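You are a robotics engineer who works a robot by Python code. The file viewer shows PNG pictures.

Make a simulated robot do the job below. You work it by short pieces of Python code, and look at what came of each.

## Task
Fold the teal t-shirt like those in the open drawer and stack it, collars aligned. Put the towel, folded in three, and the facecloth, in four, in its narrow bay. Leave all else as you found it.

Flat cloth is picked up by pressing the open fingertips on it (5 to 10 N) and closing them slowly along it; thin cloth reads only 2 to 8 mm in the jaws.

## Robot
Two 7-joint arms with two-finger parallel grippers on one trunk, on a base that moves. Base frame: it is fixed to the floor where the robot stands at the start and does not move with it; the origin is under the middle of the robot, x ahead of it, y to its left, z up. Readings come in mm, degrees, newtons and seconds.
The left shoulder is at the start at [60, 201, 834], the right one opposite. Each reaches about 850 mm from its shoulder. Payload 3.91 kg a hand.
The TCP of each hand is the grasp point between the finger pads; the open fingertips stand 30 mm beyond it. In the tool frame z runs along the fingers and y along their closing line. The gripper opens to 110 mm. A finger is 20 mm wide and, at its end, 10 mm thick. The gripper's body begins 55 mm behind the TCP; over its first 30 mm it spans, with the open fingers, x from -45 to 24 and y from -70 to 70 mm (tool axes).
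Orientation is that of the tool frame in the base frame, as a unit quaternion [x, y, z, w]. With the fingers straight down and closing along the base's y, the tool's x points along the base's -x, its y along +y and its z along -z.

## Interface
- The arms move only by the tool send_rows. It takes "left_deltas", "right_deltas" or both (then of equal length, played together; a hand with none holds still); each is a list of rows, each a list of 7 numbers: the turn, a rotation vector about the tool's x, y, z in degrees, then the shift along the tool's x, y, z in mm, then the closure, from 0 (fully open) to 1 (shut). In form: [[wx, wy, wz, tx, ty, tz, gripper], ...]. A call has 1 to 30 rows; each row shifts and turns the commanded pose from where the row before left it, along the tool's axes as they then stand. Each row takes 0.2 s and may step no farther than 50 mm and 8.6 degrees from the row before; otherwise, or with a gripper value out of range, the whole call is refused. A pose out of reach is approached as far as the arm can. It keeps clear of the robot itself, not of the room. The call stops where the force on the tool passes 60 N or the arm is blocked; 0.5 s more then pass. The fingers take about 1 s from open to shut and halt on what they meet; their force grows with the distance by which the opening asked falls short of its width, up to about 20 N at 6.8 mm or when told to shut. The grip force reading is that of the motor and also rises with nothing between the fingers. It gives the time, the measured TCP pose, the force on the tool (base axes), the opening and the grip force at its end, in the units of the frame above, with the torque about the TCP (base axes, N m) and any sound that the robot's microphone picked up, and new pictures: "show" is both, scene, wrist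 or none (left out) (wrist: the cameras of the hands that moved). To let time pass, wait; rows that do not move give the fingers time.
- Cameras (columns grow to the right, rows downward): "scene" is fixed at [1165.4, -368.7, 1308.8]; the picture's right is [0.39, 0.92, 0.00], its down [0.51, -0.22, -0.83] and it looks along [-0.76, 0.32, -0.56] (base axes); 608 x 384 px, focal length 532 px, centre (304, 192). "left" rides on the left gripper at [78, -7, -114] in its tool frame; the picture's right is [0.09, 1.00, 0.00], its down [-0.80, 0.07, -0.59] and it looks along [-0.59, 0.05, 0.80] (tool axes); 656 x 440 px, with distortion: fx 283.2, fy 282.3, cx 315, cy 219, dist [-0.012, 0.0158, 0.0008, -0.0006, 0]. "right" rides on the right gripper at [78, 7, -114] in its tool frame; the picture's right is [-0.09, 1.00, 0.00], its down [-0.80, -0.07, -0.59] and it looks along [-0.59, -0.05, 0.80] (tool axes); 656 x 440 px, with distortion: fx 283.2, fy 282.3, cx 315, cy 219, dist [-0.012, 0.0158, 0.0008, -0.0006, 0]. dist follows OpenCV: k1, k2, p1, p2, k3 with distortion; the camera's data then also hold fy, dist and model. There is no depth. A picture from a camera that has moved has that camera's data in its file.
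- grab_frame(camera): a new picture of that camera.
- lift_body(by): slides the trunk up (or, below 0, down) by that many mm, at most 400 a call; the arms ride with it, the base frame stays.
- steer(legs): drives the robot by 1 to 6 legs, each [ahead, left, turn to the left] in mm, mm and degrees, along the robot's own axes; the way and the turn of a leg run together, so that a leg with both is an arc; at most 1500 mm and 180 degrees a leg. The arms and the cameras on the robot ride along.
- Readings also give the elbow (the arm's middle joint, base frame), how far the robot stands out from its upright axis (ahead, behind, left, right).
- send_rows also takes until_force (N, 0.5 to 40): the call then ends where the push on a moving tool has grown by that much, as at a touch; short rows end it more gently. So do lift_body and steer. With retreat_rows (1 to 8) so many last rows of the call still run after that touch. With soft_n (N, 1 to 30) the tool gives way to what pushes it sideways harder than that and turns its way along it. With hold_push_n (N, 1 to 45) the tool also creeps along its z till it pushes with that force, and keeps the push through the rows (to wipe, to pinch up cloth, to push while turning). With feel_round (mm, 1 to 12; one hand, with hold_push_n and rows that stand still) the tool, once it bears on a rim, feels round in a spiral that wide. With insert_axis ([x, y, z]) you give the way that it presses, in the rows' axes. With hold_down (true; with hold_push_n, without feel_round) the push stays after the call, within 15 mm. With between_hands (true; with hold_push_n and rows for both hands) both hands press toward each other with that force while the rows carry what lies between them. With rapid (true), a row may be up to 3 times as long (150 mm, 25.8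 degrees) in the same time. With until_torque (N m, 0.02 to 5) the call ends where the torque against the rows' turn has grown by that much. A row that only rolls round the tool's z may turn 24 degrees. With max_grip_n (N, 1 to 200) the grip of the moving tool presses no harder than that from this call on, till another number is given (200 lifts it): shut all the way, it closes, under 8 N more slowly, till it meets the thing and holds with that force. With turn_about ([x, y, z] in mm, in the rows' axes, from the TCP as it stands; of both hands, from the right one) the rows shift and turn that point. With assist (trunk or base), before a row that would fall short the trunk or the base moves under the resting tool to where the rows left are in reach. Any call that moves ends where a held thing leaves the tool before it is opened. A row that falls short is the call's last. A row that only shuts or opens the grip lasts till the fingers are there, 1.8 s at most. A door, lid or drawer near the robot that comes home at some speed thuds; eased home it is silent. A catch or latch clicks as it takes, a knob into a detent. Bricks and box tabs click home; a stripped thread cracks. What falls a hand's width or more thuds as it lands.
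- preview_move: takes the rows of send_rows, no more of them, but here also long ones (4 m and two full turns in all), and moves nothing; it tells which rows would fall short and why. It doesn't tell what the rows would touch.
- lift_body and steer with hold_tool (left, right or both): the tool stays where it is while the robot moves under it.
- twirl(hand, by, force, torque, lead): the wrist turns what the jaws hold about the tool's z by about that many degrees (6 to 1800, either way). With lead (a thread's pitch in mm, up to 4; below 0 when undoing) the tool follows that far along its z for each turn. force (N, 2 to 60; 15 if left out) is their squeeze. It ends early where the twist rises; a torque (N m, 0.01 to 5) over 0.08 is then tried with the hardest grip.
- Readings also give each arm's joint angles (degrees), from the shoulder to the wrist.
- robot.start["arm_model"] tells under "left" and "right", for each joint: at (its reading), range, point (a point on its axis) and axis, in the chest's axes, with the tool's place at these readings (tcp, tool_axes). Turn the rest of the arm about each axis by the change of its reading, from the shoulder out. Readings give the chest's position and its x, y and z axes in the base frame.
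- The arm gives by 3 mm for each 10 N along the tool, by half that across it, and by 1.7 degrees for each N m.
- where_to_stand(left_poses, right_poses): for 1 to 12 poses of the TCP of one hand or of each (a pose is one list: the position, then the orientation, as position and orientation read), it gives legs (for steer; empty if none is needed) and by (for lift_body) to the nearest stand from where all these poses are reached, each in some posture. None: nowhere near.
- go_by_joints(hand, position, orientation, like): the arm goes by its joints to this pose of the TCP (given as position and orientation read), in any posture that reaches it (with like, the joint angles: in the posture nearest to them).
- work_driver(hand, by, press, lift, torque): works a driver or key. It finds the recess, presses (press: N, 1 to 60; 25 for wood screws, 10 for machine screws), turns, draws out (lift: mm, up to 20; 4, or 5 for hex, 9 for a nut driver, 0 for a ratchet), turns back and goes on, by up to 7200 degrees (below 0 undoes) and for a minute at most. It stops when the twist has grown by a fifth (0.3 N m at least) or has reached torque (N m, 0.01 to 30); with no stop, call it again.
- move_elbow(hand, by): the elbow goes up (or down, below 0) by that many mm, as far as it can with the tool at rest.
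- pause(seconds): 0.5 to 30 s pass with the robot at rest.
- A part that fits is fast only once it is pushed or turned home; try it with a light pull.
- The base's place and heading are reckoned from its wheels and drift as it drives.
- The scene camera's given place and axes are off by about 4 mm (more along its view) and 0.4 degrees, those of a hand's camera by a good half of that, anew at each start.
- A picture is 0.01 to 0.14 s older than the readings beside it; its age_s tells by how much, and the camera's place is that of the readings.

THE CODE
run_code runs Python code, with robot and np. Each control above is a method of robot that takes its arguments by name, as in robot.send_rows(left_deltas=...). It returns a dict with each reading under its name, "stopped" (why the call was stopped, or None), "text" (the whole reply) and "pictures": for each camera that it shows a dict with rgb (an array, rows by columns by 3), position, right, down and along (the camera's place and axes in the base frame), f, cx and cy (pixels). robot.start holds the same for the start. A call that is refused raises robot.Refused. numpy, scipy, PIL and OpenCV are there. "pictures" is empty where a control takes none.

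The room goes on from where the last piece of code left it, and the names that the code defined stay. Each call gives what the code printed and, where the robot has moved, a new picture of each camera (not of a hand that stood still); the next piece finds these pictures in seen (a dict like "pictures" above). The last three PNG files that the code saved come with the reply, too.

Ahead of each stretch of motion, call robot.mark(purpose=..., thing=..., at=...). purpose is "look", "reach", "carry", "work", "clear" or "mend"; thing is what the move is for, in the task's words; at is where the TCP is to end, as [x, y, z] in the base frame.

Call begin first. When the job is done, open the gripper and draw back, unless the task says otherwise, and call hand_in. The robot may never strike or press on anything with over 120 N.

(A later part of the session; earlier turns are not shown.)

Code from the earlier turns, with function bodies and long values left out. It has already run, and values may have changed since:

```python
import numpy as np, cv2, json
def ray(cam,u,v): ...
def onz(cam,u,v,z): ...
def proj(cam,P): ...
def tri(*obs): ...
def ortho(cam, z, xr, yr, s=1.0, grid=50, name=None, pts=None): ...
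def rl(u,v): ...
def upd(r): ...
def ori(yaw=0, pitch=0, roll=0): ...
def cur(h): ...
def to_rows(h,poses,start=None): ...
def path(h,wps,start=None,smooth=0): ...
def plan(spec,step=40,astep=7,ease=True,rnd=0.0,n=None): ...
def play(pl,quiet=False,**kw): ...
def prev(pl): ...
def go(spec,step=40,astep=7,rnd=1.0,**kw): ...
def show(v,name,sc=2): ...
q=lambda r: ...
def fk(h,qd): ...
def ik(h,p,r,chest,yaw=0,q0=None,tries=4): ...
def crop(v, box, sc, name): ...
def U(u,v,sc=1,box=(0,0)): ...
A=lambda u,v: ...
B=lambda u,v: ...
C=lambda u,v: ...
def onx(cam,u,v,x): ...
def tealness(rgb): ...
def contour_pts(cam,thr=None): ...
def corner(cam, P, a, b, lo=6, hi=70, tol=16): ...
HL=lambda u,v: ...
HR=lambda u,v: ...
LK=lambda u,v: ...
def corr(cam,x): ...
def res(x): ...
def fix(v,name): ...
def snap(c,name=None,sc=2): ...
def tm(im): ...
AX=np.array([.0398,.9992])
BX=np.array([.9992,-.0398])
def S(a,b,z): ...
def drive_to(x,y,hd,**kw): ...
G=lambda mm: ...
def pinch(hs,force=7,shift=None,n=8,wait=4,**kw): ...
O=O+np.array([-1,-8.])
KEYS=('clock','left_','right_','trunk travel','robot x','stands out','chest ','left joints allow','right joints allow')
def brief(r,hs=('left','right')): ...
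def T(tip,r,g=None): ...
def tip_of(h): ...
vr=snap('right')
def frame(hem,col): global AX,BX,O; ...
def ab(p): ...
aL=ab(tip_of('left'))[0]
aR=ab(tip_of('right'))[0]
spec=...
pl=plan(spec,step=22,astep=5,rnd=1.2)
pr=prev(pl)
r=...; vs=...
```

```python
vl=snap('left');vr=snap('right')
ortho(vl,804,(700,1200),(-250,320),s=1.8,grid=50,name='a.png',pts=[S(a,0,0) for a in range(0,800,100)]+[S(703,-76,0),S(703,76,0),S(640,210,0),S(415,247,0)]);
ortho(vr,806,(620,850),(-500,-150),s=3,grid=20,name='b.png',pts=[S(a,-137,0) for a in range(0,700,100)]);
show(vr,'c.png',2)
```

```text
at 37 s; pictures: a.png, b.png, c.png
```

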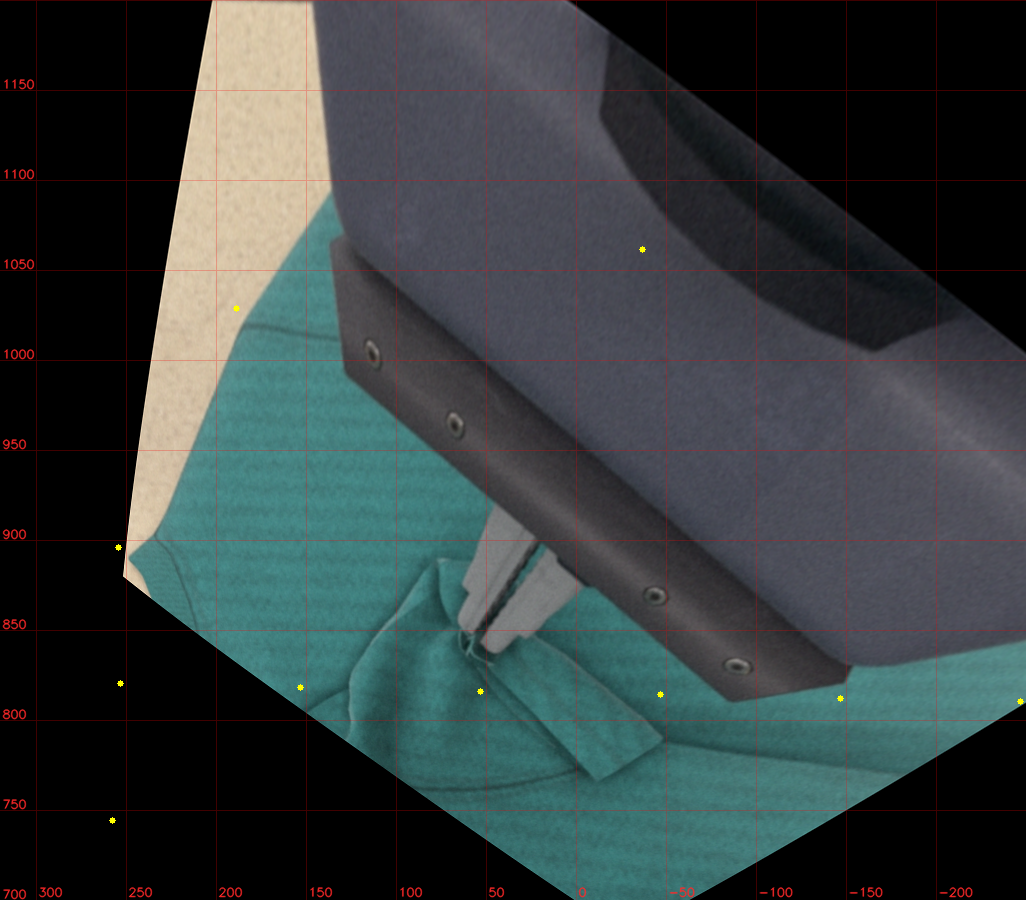

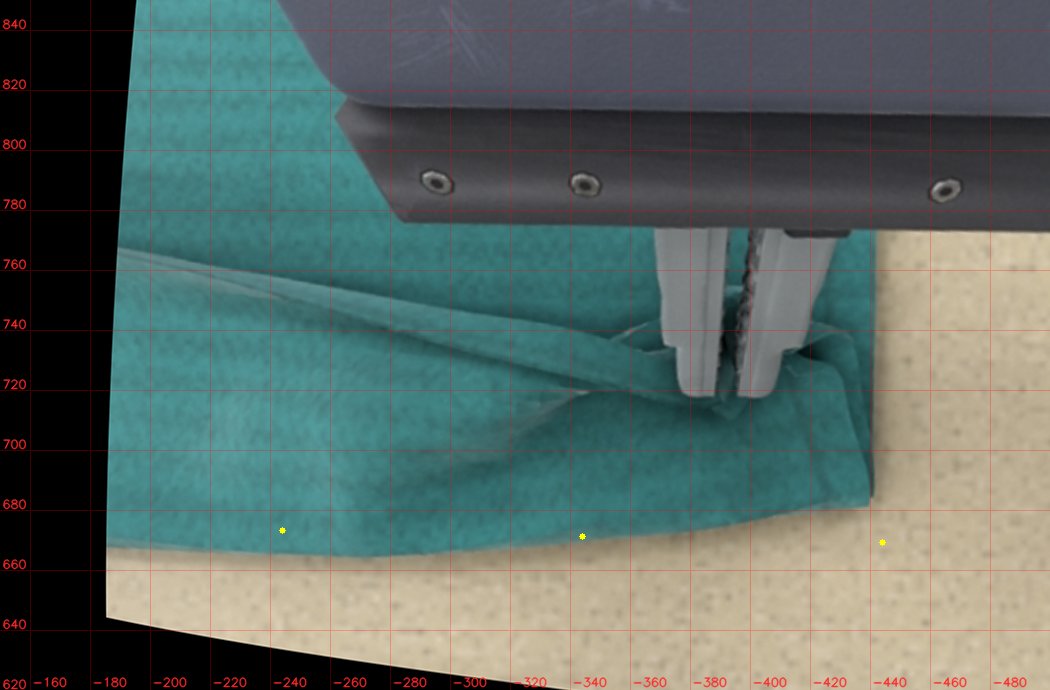

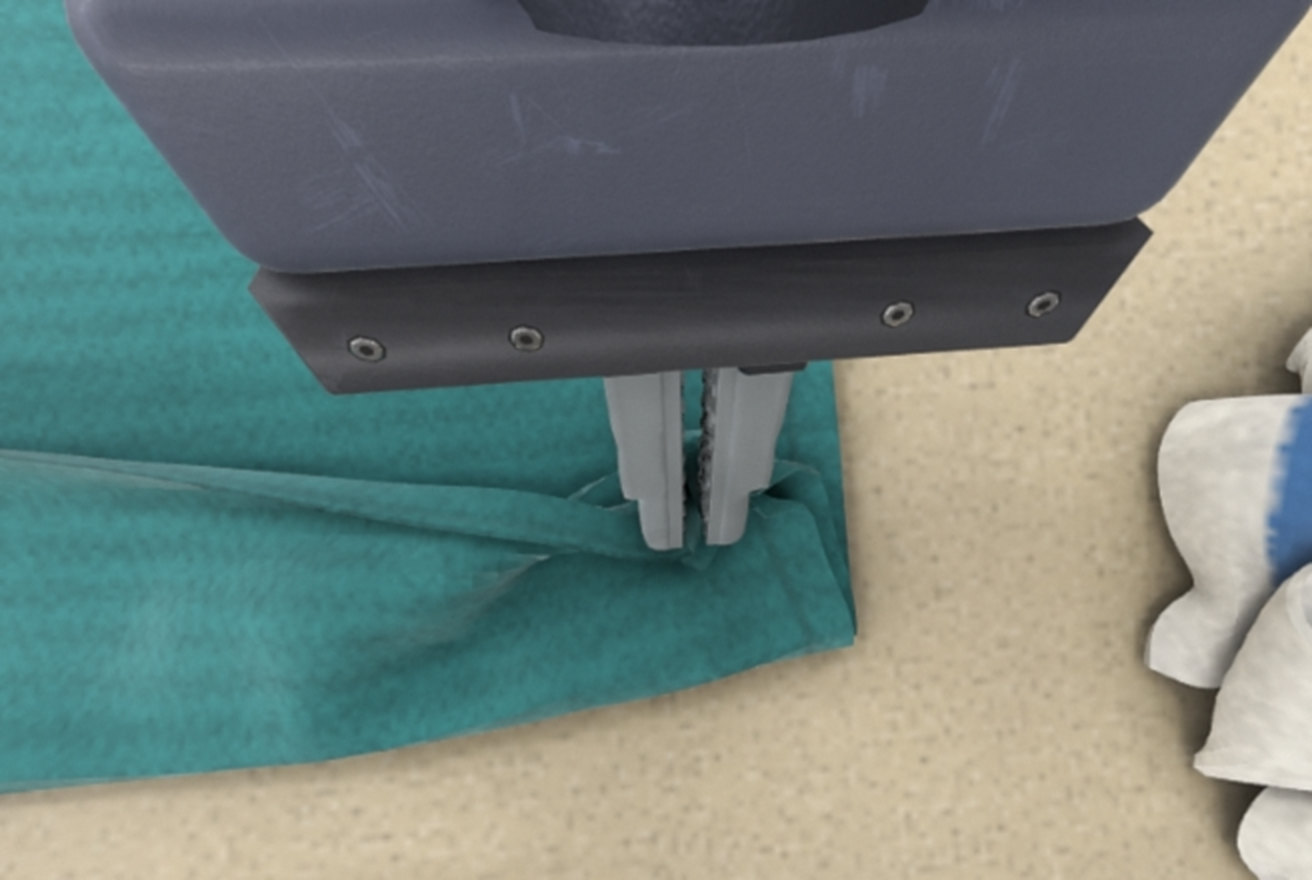

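```python
spec={'left':[T(S(aL,29,830),ori(-40,-24)),T(S(aL,30,830),ori(-40,-25),G(40)),T(S(aL,45,870),ori(-35,-15),G(46)),T(S(aL,30,990),ori(-15,0),G(46))],
      'right':[T(S(aR,-72,823),ori(-1,-55)),T(S(aR,-70,823),ori(-1,-56),G(40)),T(S(aR,-40,855),ori(-1,-45),G(46)),T(S(aR,-20,990),ori(-1,0),G(46))]}
pr=prev(plan(spec,step=25,astep=6,rnd=.5))
if 'every row' in pr['text']:
    robot.mark(purpose='work',thing='teal t-shirt',at=list(map(float,spec['left'][0][0])))
    pl=plan({h:w[:1] for h,w in spec.items()},step=20,astep=6)
    for h in pl: pl[h]+= [(spec[h][1][0],spec[h][1][1],G(40))]*3
    r=play(pl)
    robot.mark(purpose='clear',thing='teal t-shirt',at=list(map(float,spec['left'][-1][0])))
    r=go({h:w[2:] for h,w in spec.items()},step=30)
    vs=snap('scene','a.png')
    ortho(vs,806,(500,950),(-520,320),s=1.5,grid=50,name='c.png',pts=[S(a,-137,0) for a in range(0,700,100)]);
```

```text
right hand would fall short: row 4 (row 4: joint 6 at its end (1 is at the shoulder); short by 4.0 mm and 5.0 degrees; another posture of the arm reaches the last pose; with assist the robot looks for a place from which the rows are in reach)
at 37 s; pictures: scene
```

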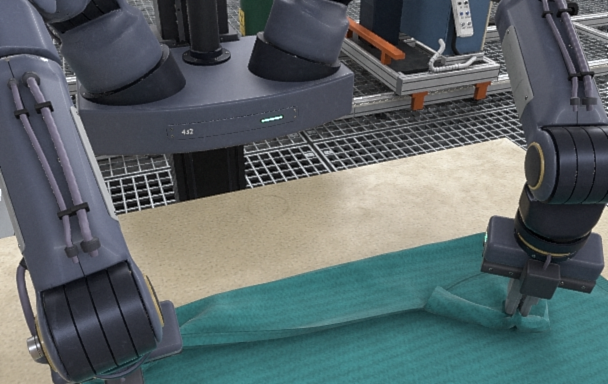

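```python
spec['right']=[T(S(aR,-73,823),ori(-1,-46)),T(S(aR,-72,823),ori(-1,-46),G(40)),T(S(aR,-45,855),ori(-1,-32),G(46)),T(S(aR,-20,990),ori(-1,0),G(46))]
pr=prev(plan(spec,step=25,astep=6,rnd=.5))
if 'every row' in pr['text']:
    robot.mark(purpose='work',thing='teal t-shirt',at=list(map(float,spec['left'][0][0])))
    pl=plan({h:w[:1] for h,w in spec.items()},step=20,astep=6)
    for h in pl: pl[h]+= [(spec[h][1][0],spec[h][1][1],G(40))]*3
    r=play(pl)
    robot.mark(purpose='clear',thing='teal t-shirt',at=list(map(float,spec['left'][-1][0])))
    r=go({h:w[2:] for h,w in spec.items()},step=30)
    vs=snap('scene','a.png')
    ortho(vs,806,(500,950),(-520,320),s=1.5,grid=50,name='c.png',pts=[S(a,-137,0) for a in range(0,700,100)]);
```

```text
every row is in reach
t 39.7 stopped: None
  left [855.7, 47.6, 857.0] F [0.0, 0.1, -0.1] M [-0.01, 0.01, 0.01] gap 40.3 gf 0.1 J [6, 84, 24, 32, -56, 94, -22]
  right [755.9, -390.4, 843.8] F [0.2, -0.1, 0.3] M [0.0, -0.02, -0.01] gap 40.3 gf 0.0 J [6, 88, 1, 27, -21, 110, 3]
t 42.1 stopped: None
  left [845.6, 56.2, 1020.4] F [0.1, 0.1, -0.1] M [-0.01, 0.02, 0.0] gap 46.2 gf 0.0 J [16, 52, 34, 64, -48, 78, 9]
  right [787.3, -390.4, 1020.1] F [0.0, 0.1, -0.1] M [0.01, 0.0, 0.0] gap 46.2 gf 0.1 J [0, 42, 5, 76, -26, 65, 14]
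at 42 s; pictures: scene, right, left, a.png, c.png
```

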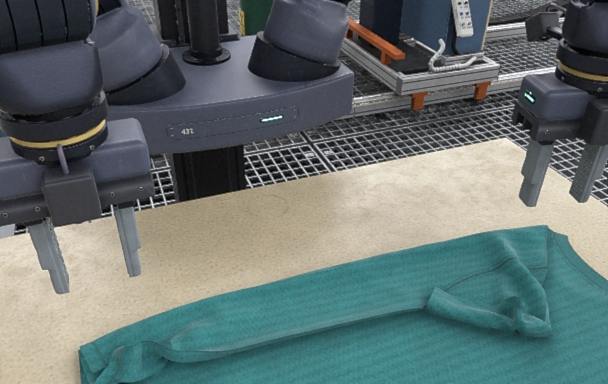

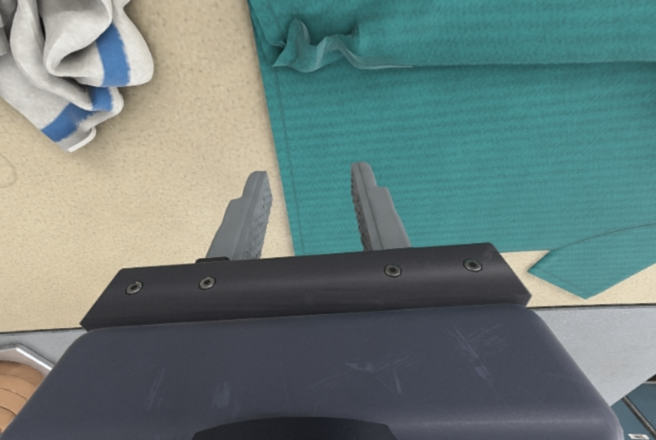

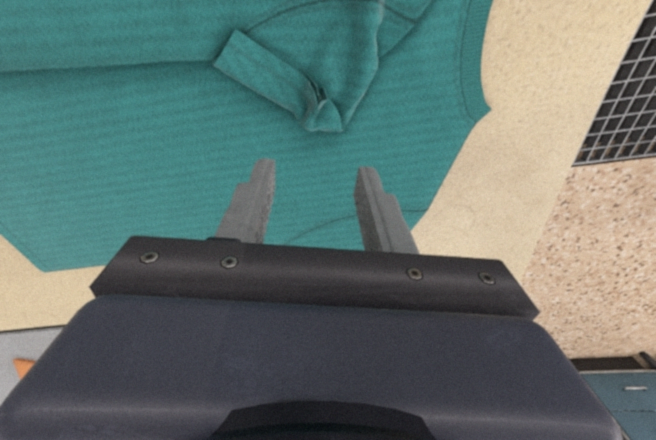

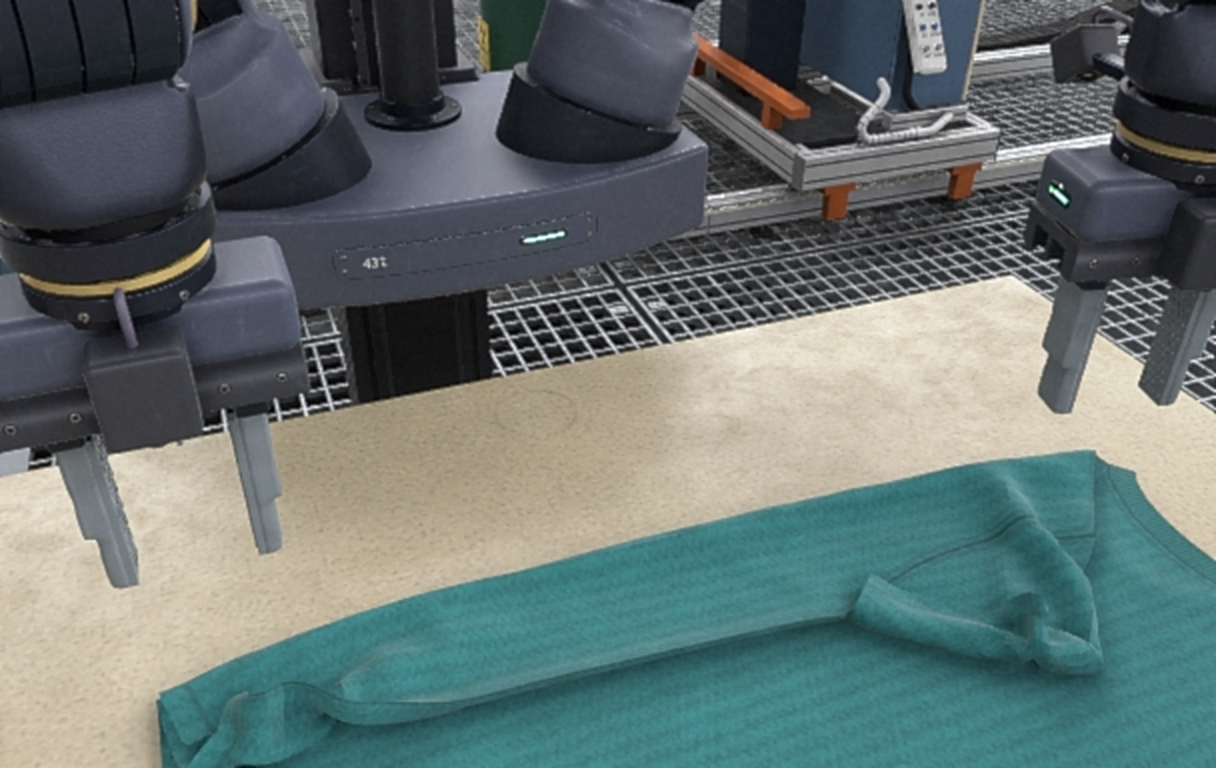

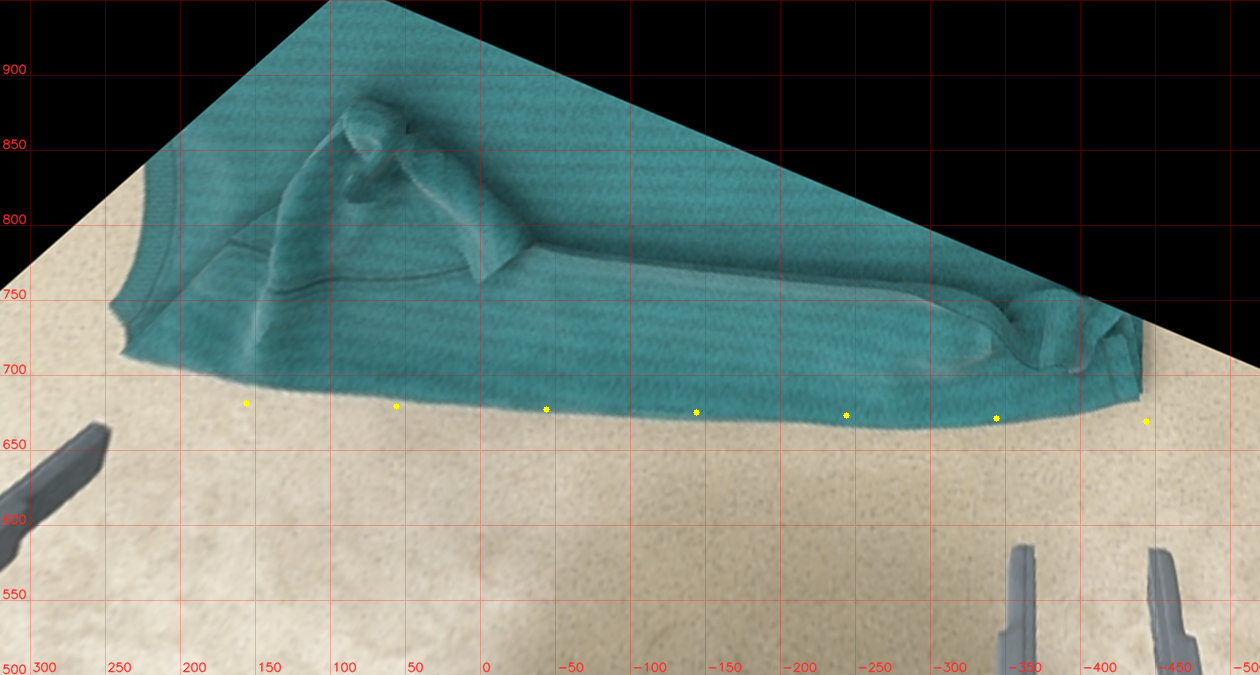

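```python
vl=snap('left');vr=snap('right')
def cropE(v,box,sc,name):
    w=dict(v);a=v['rgb'].astype(np.float32)
    g=a.mean(2);b=cv2.GaussianBlur(g,(0,0),12);w['rgb']=np.clip(a*1.25+(cv2.GaussianBlur(g,(0,0),.7)-b)[...,None]*1.3,0,255).astype(np.uint8)
    crop(w,box,sc,name)
cropE(vr,(220,330,440,440),5.5,'a.png');cropE(vs,(60,300,260,384),6,'b.png');cropE(vl,(140,280,470,440),4,'c.png')
```

```text
at 42 s; pictures: a.png, b.png, c.png
```

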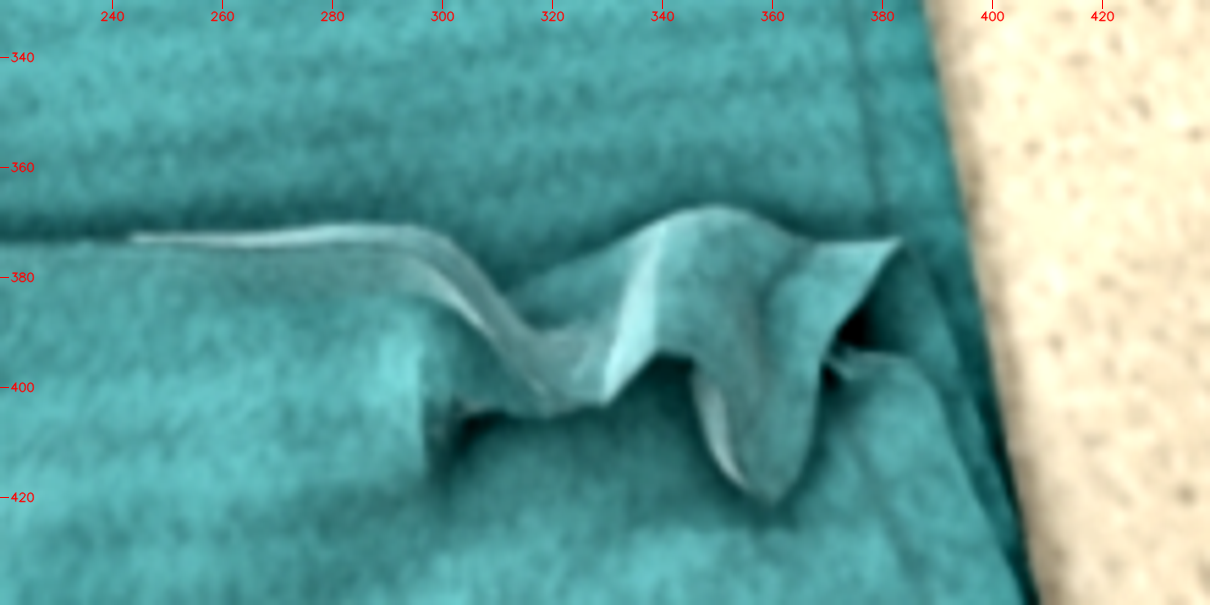

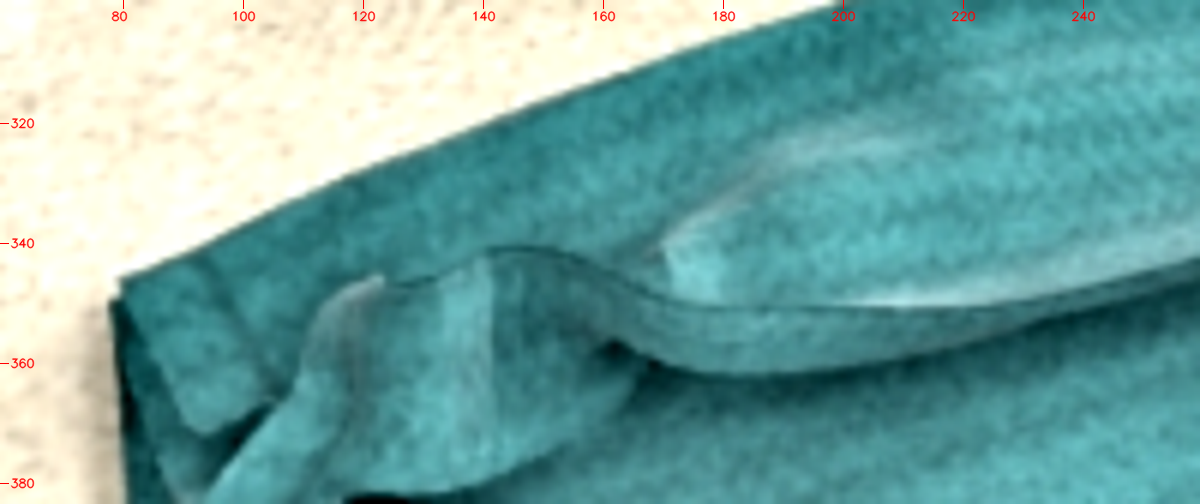

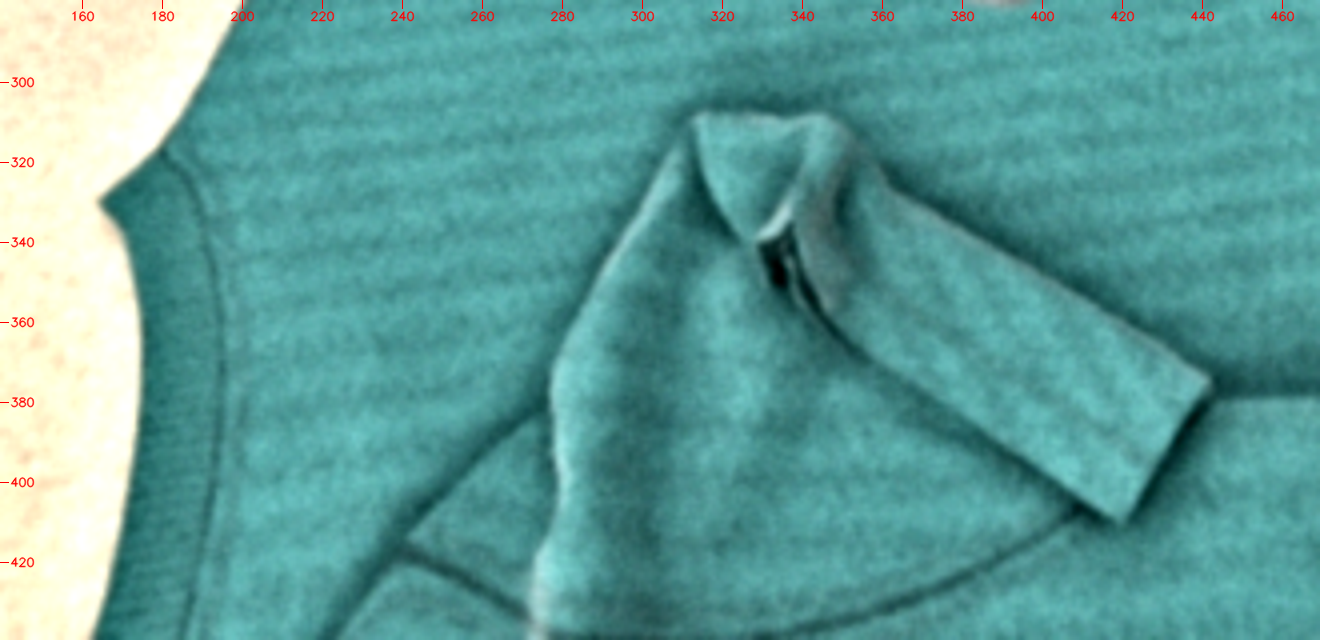

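```python
robot.mark(purpose='mend',thing='teal t-shirt',at=[688,-388,838])
r=go({'right':[T((686,-386,850),ori(-5),G(30)),T((688,-386,808),ori(-5),G(30))],'left':[T((735,200,880),ori(0),G(12)),T((732,203,835),ori(0),G(12))]},step=30,rnd=.7)
vl=snap('left','a.png',1.5);vr=snap('right','b.png',1.5)
robot.mark(purpose='mend',thing='teal t-shirt',at=[795,-405,838])
r=go({'right':[T((795,-408,808),ori(-5))]},step=14)
snap('right','c.png',1.5);
```

```text
t 45.5 stopped: None
  right [688.5, -385.8, 838.1] F [0.0, 0.3, 0.8] M [-0.02, 0.02, 0.01] gap 30.3 gf 0.1 J [2, 52, -5, 102, -34, 29, 28]
  left [732.2, 202.6, 865.1] F [0.1, 0.2, 0.1] M [-0.03, 0.02, 0.0] gap 13.3 gf 0.1 J [40, 49, 25, 90, -53, 49, 16]
t 48.4 stopped: None
  right [795.1, -407.5, 838.3] F [-0.5, 0.3, 0.3] M [-0.01, -0.01, 0.0] gap 30.3 gf 0.0 J [8, 61, 2, 75, -31, 45, 18]
at 48 s; pictures: scene, right, left, a.png, b.png, c.png
```

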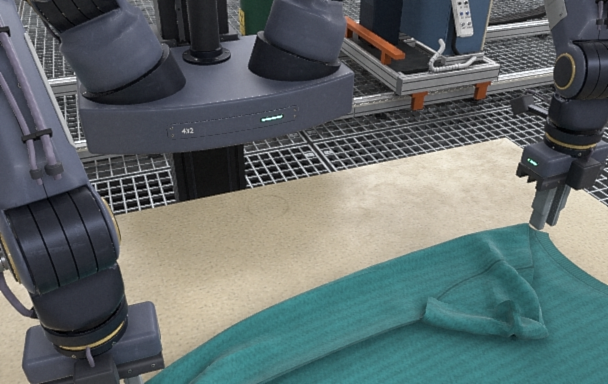

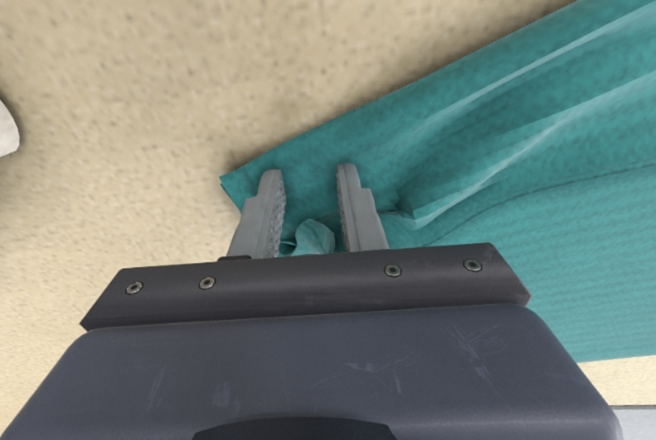

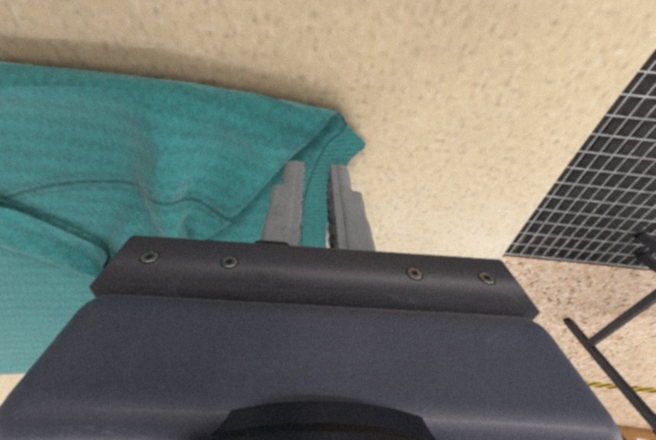

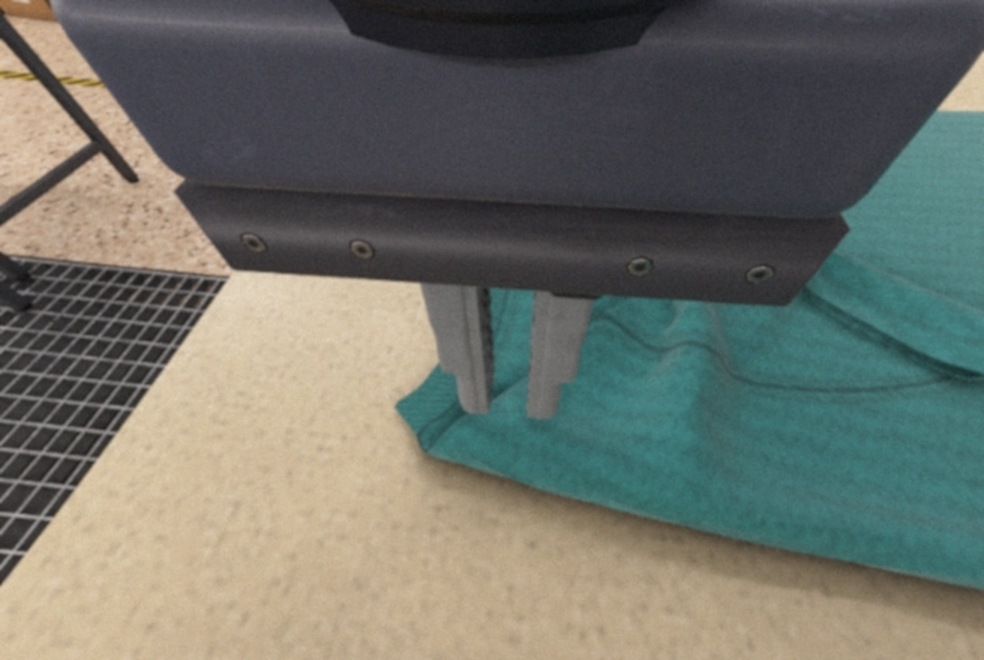

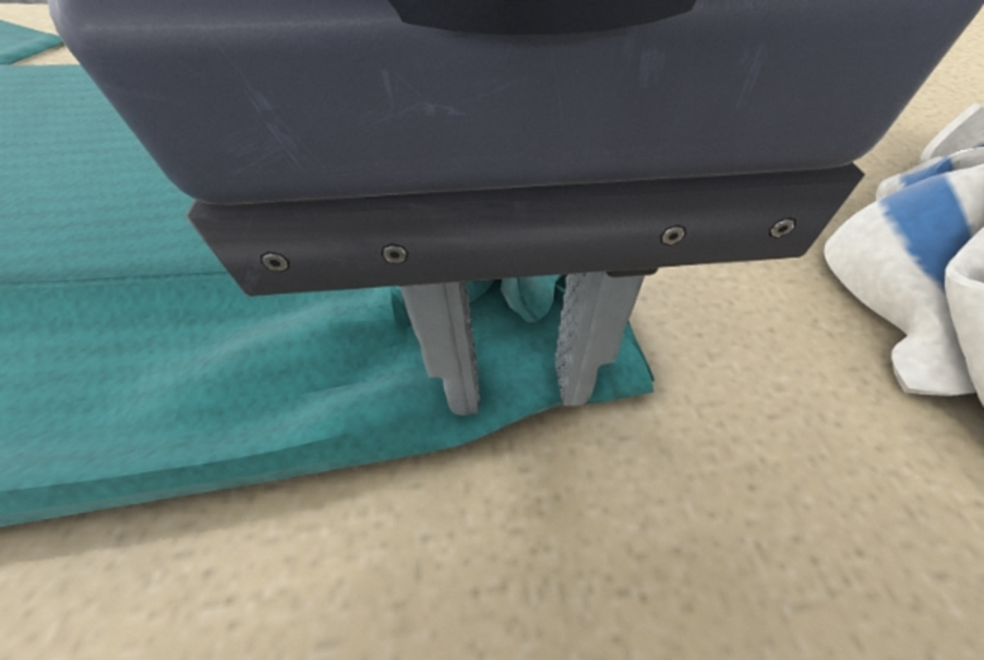

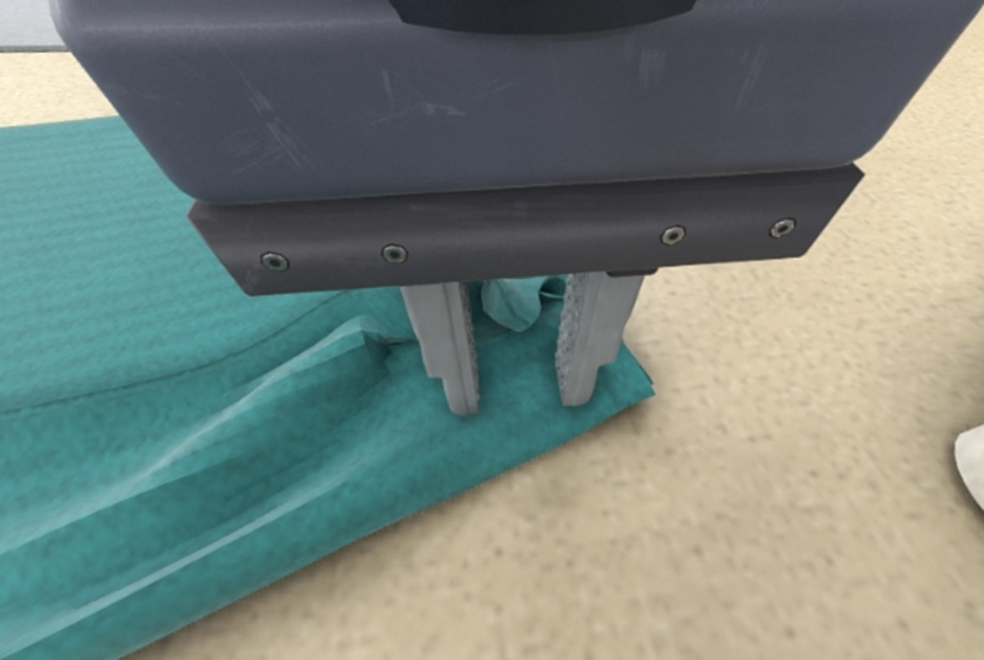

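```python
robot.mark(purpose='mend',thing='teal t-shirt',at=[680,-388,838])
r=go({'right':[T((680,-389,807.5),ori(-5))]},step=14)
vs=snap('scene');vr=snap('right','b.png',1.5)
ortho(vs,806,(500,950),(-520,320),s=1.5,grid=50,name='c.png',pts=[S(a,-137,0) for a in range(0,700,100)]);
```

```text
t 50.9 stopped: None
  right [680.9, -389.0, 837.3] F [0.0, 0.1, 0.1] M [-0.01, -0.01, 0.01] gap 30.3 gf 0.1 J [2, 51, -6, 104, -36, 27, 29]
at 51 s; pictures: scene, right, b.png, c.png
```

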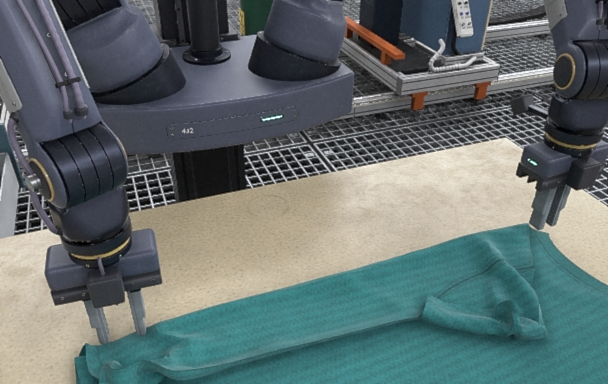

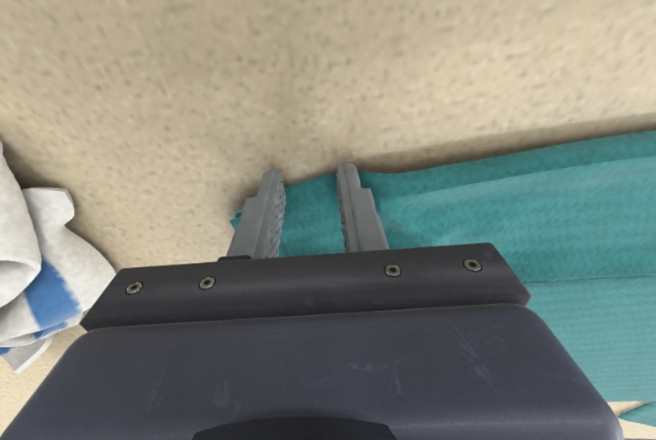

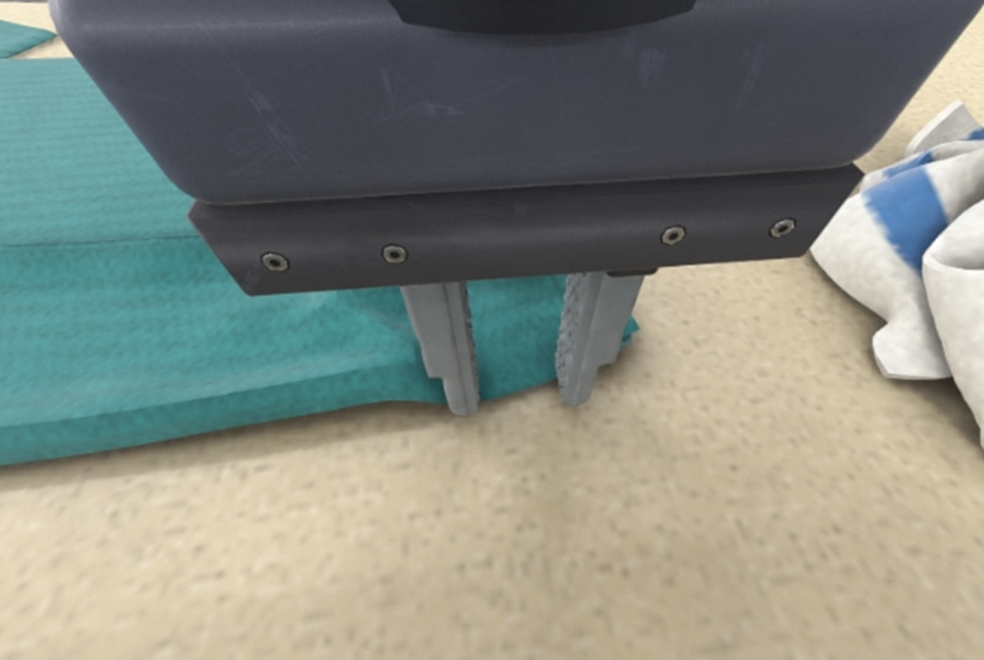

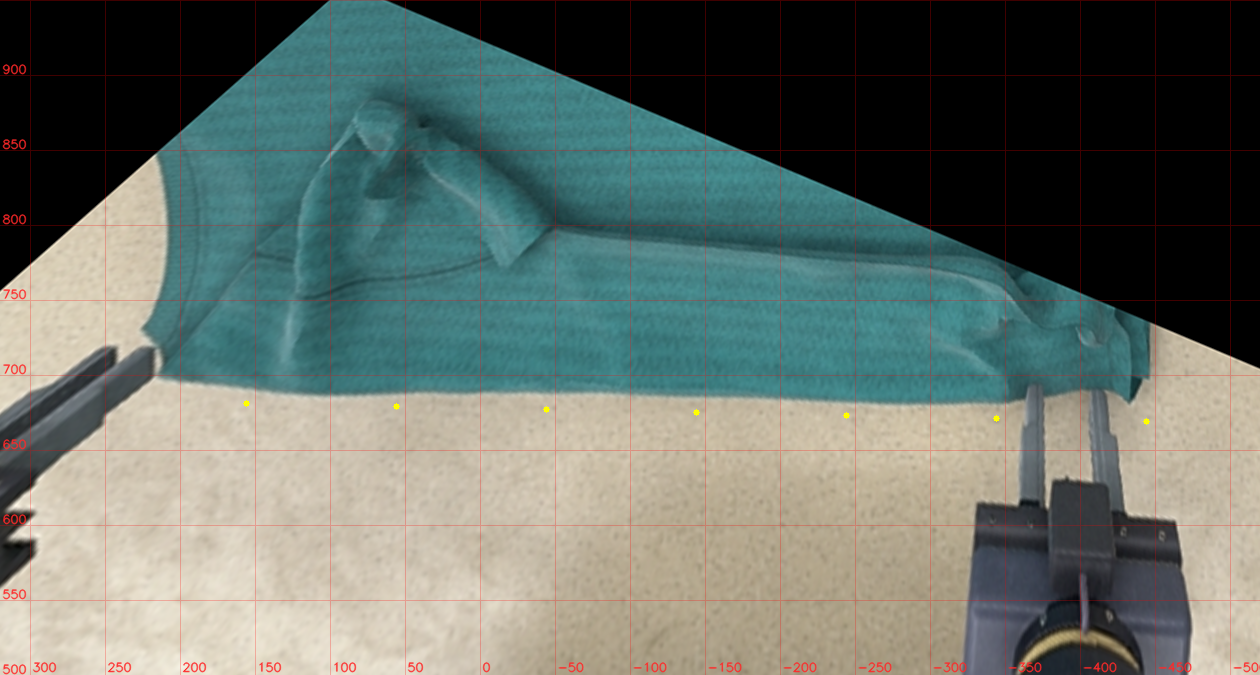

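```python
robot.mark(purpose='look',thing='teal t-shirt',at=[700,-370,1050])
r=go({'right':[T((680,-389,850),ori(-5)),T((710,-370,1020),ori(0,10),G(40))],'left':[T((735,200,880),ori(0)),T((740,100,1050),ori(0,10),G(40))]},step=35)
vl=snap('left');vr=snap('right')
ortho(vl,803,(620,1250),(-520,320),s=1.4,grid=50,name='a.png');
ortho(vr,803,(620,1250),(-520,320),s=1.4,grid=50,name='b.png');
cropE(vr,(230,280,450,440),5,'c.png')
```

```text
t 53.4 stopped: None
  right [705.0, -371.2, 1049.3] F [0.2, 0.2, -0.2] M [-0.02, 0.02, 0.0] gap 39.2 gf 0.2 J [-3, 24, 4, 103, -30, 49, 22]
  left [734.0, 99.8, 1080.3] F [0.3, 0.0, -0.2] M [0.0, 0.04, 0.0] gap 41.1 gf 0.1 J [30, 24, 38, 98, -41, 60, 25]
at 53 s; pictures: scene, right, left, a.png, b.png, c.png
```

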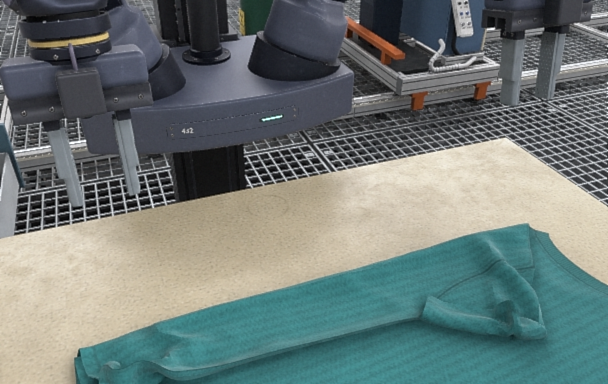

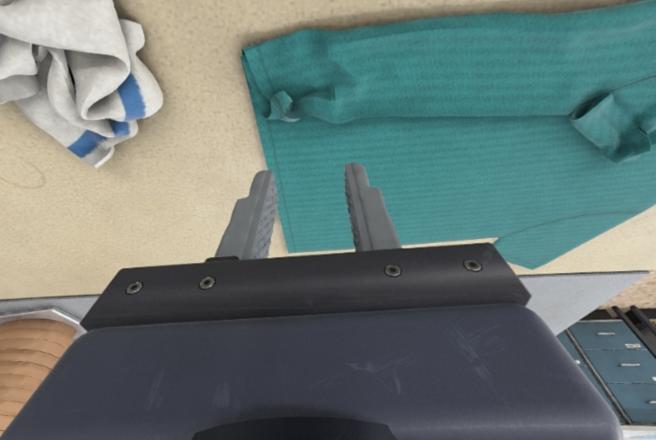

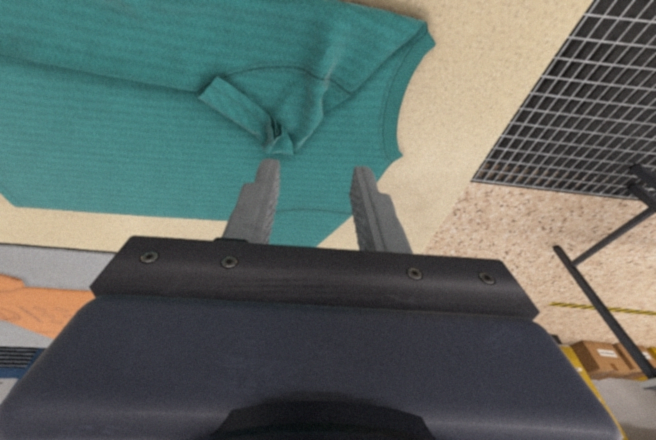

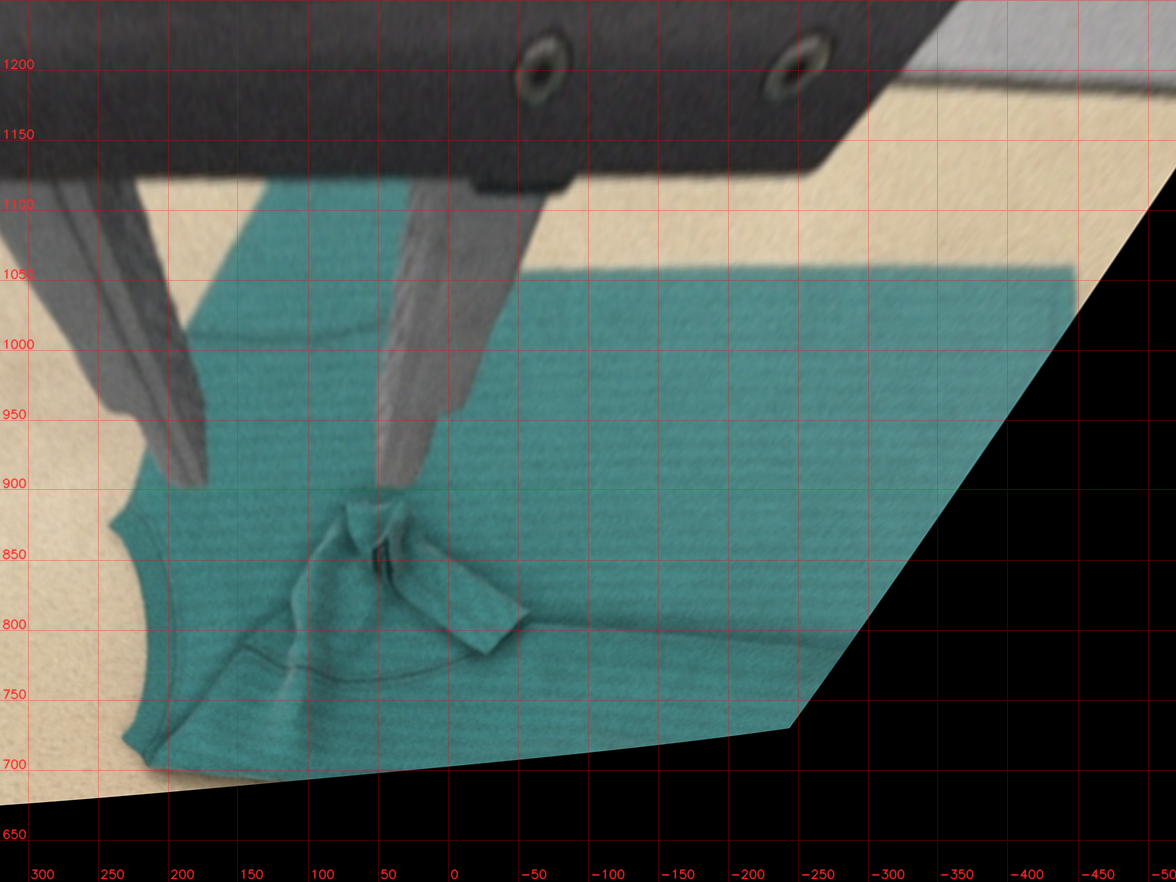

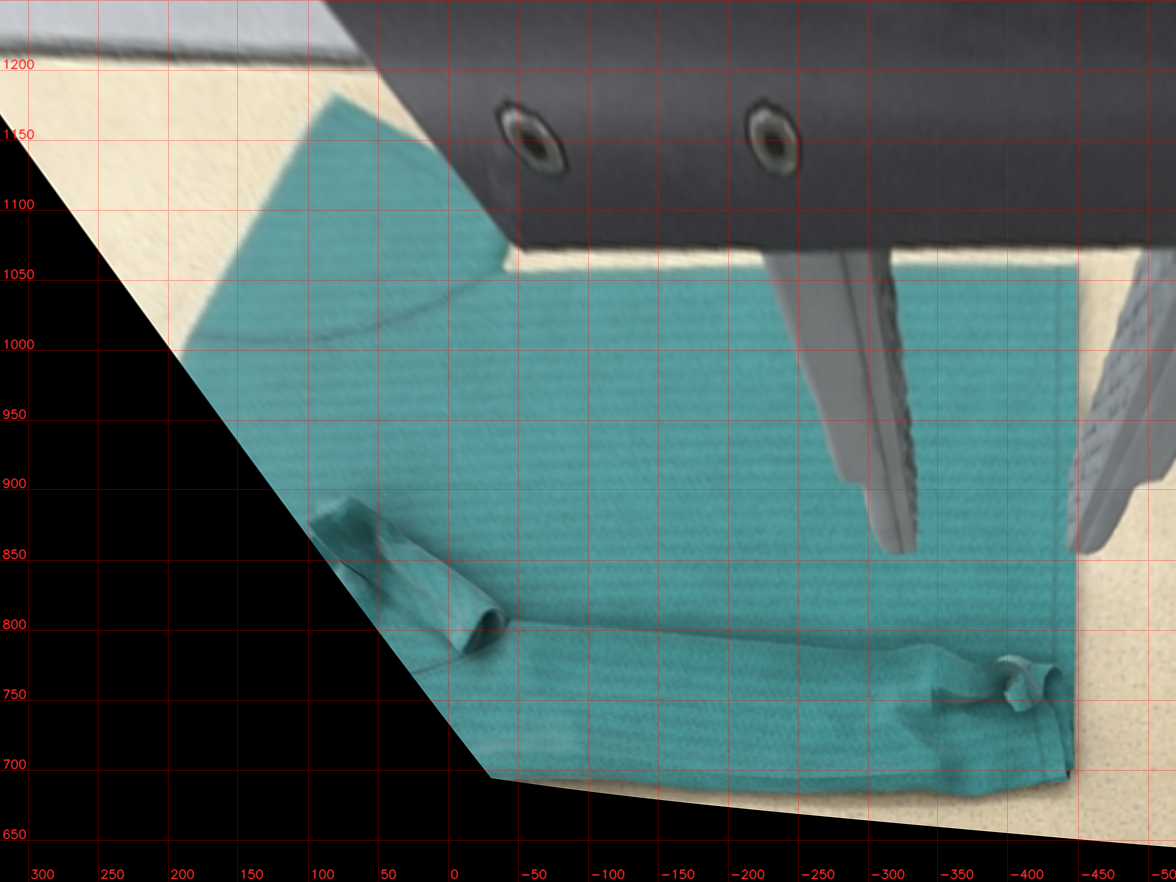

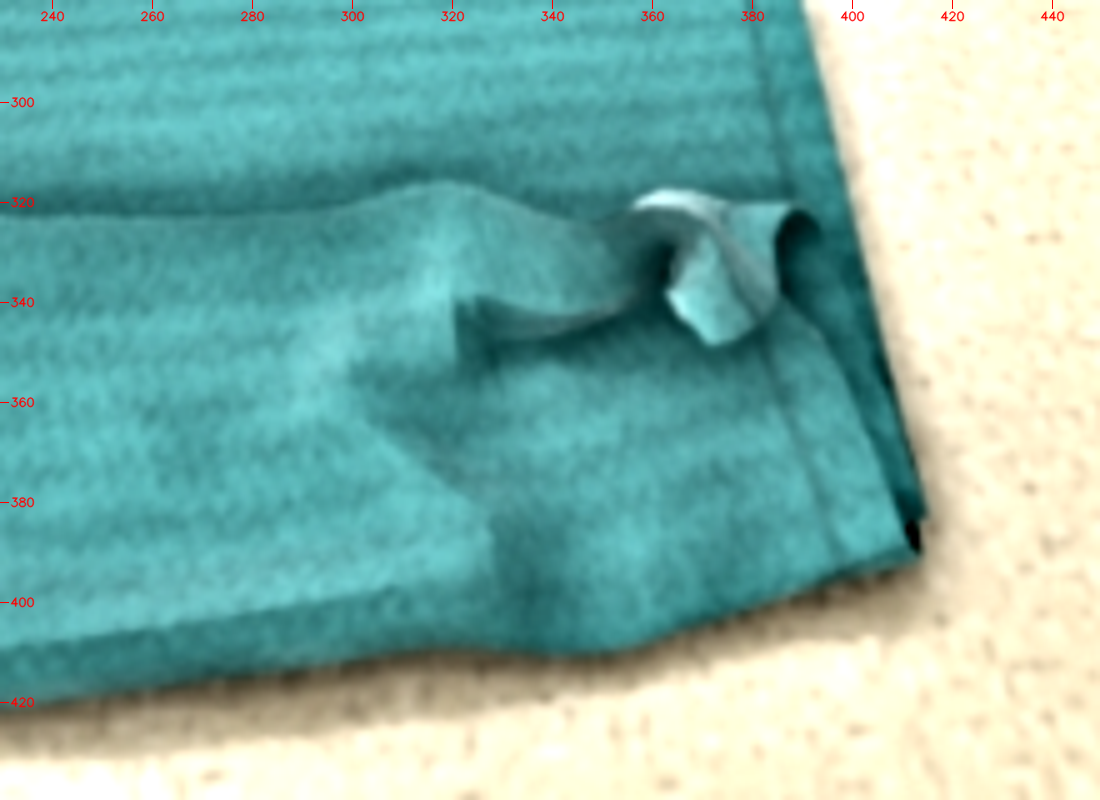

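```python
vs=snap('scene')
cropE(vs,(60,310,230,384),7,'a.png');cropE(vs,(400,210,570,360),6,'b.png');cropE(vl,(280,240,480,400),5.5,'c.png')
```

```text
at 53 s; pictures: a.png, b.png, c.png
```

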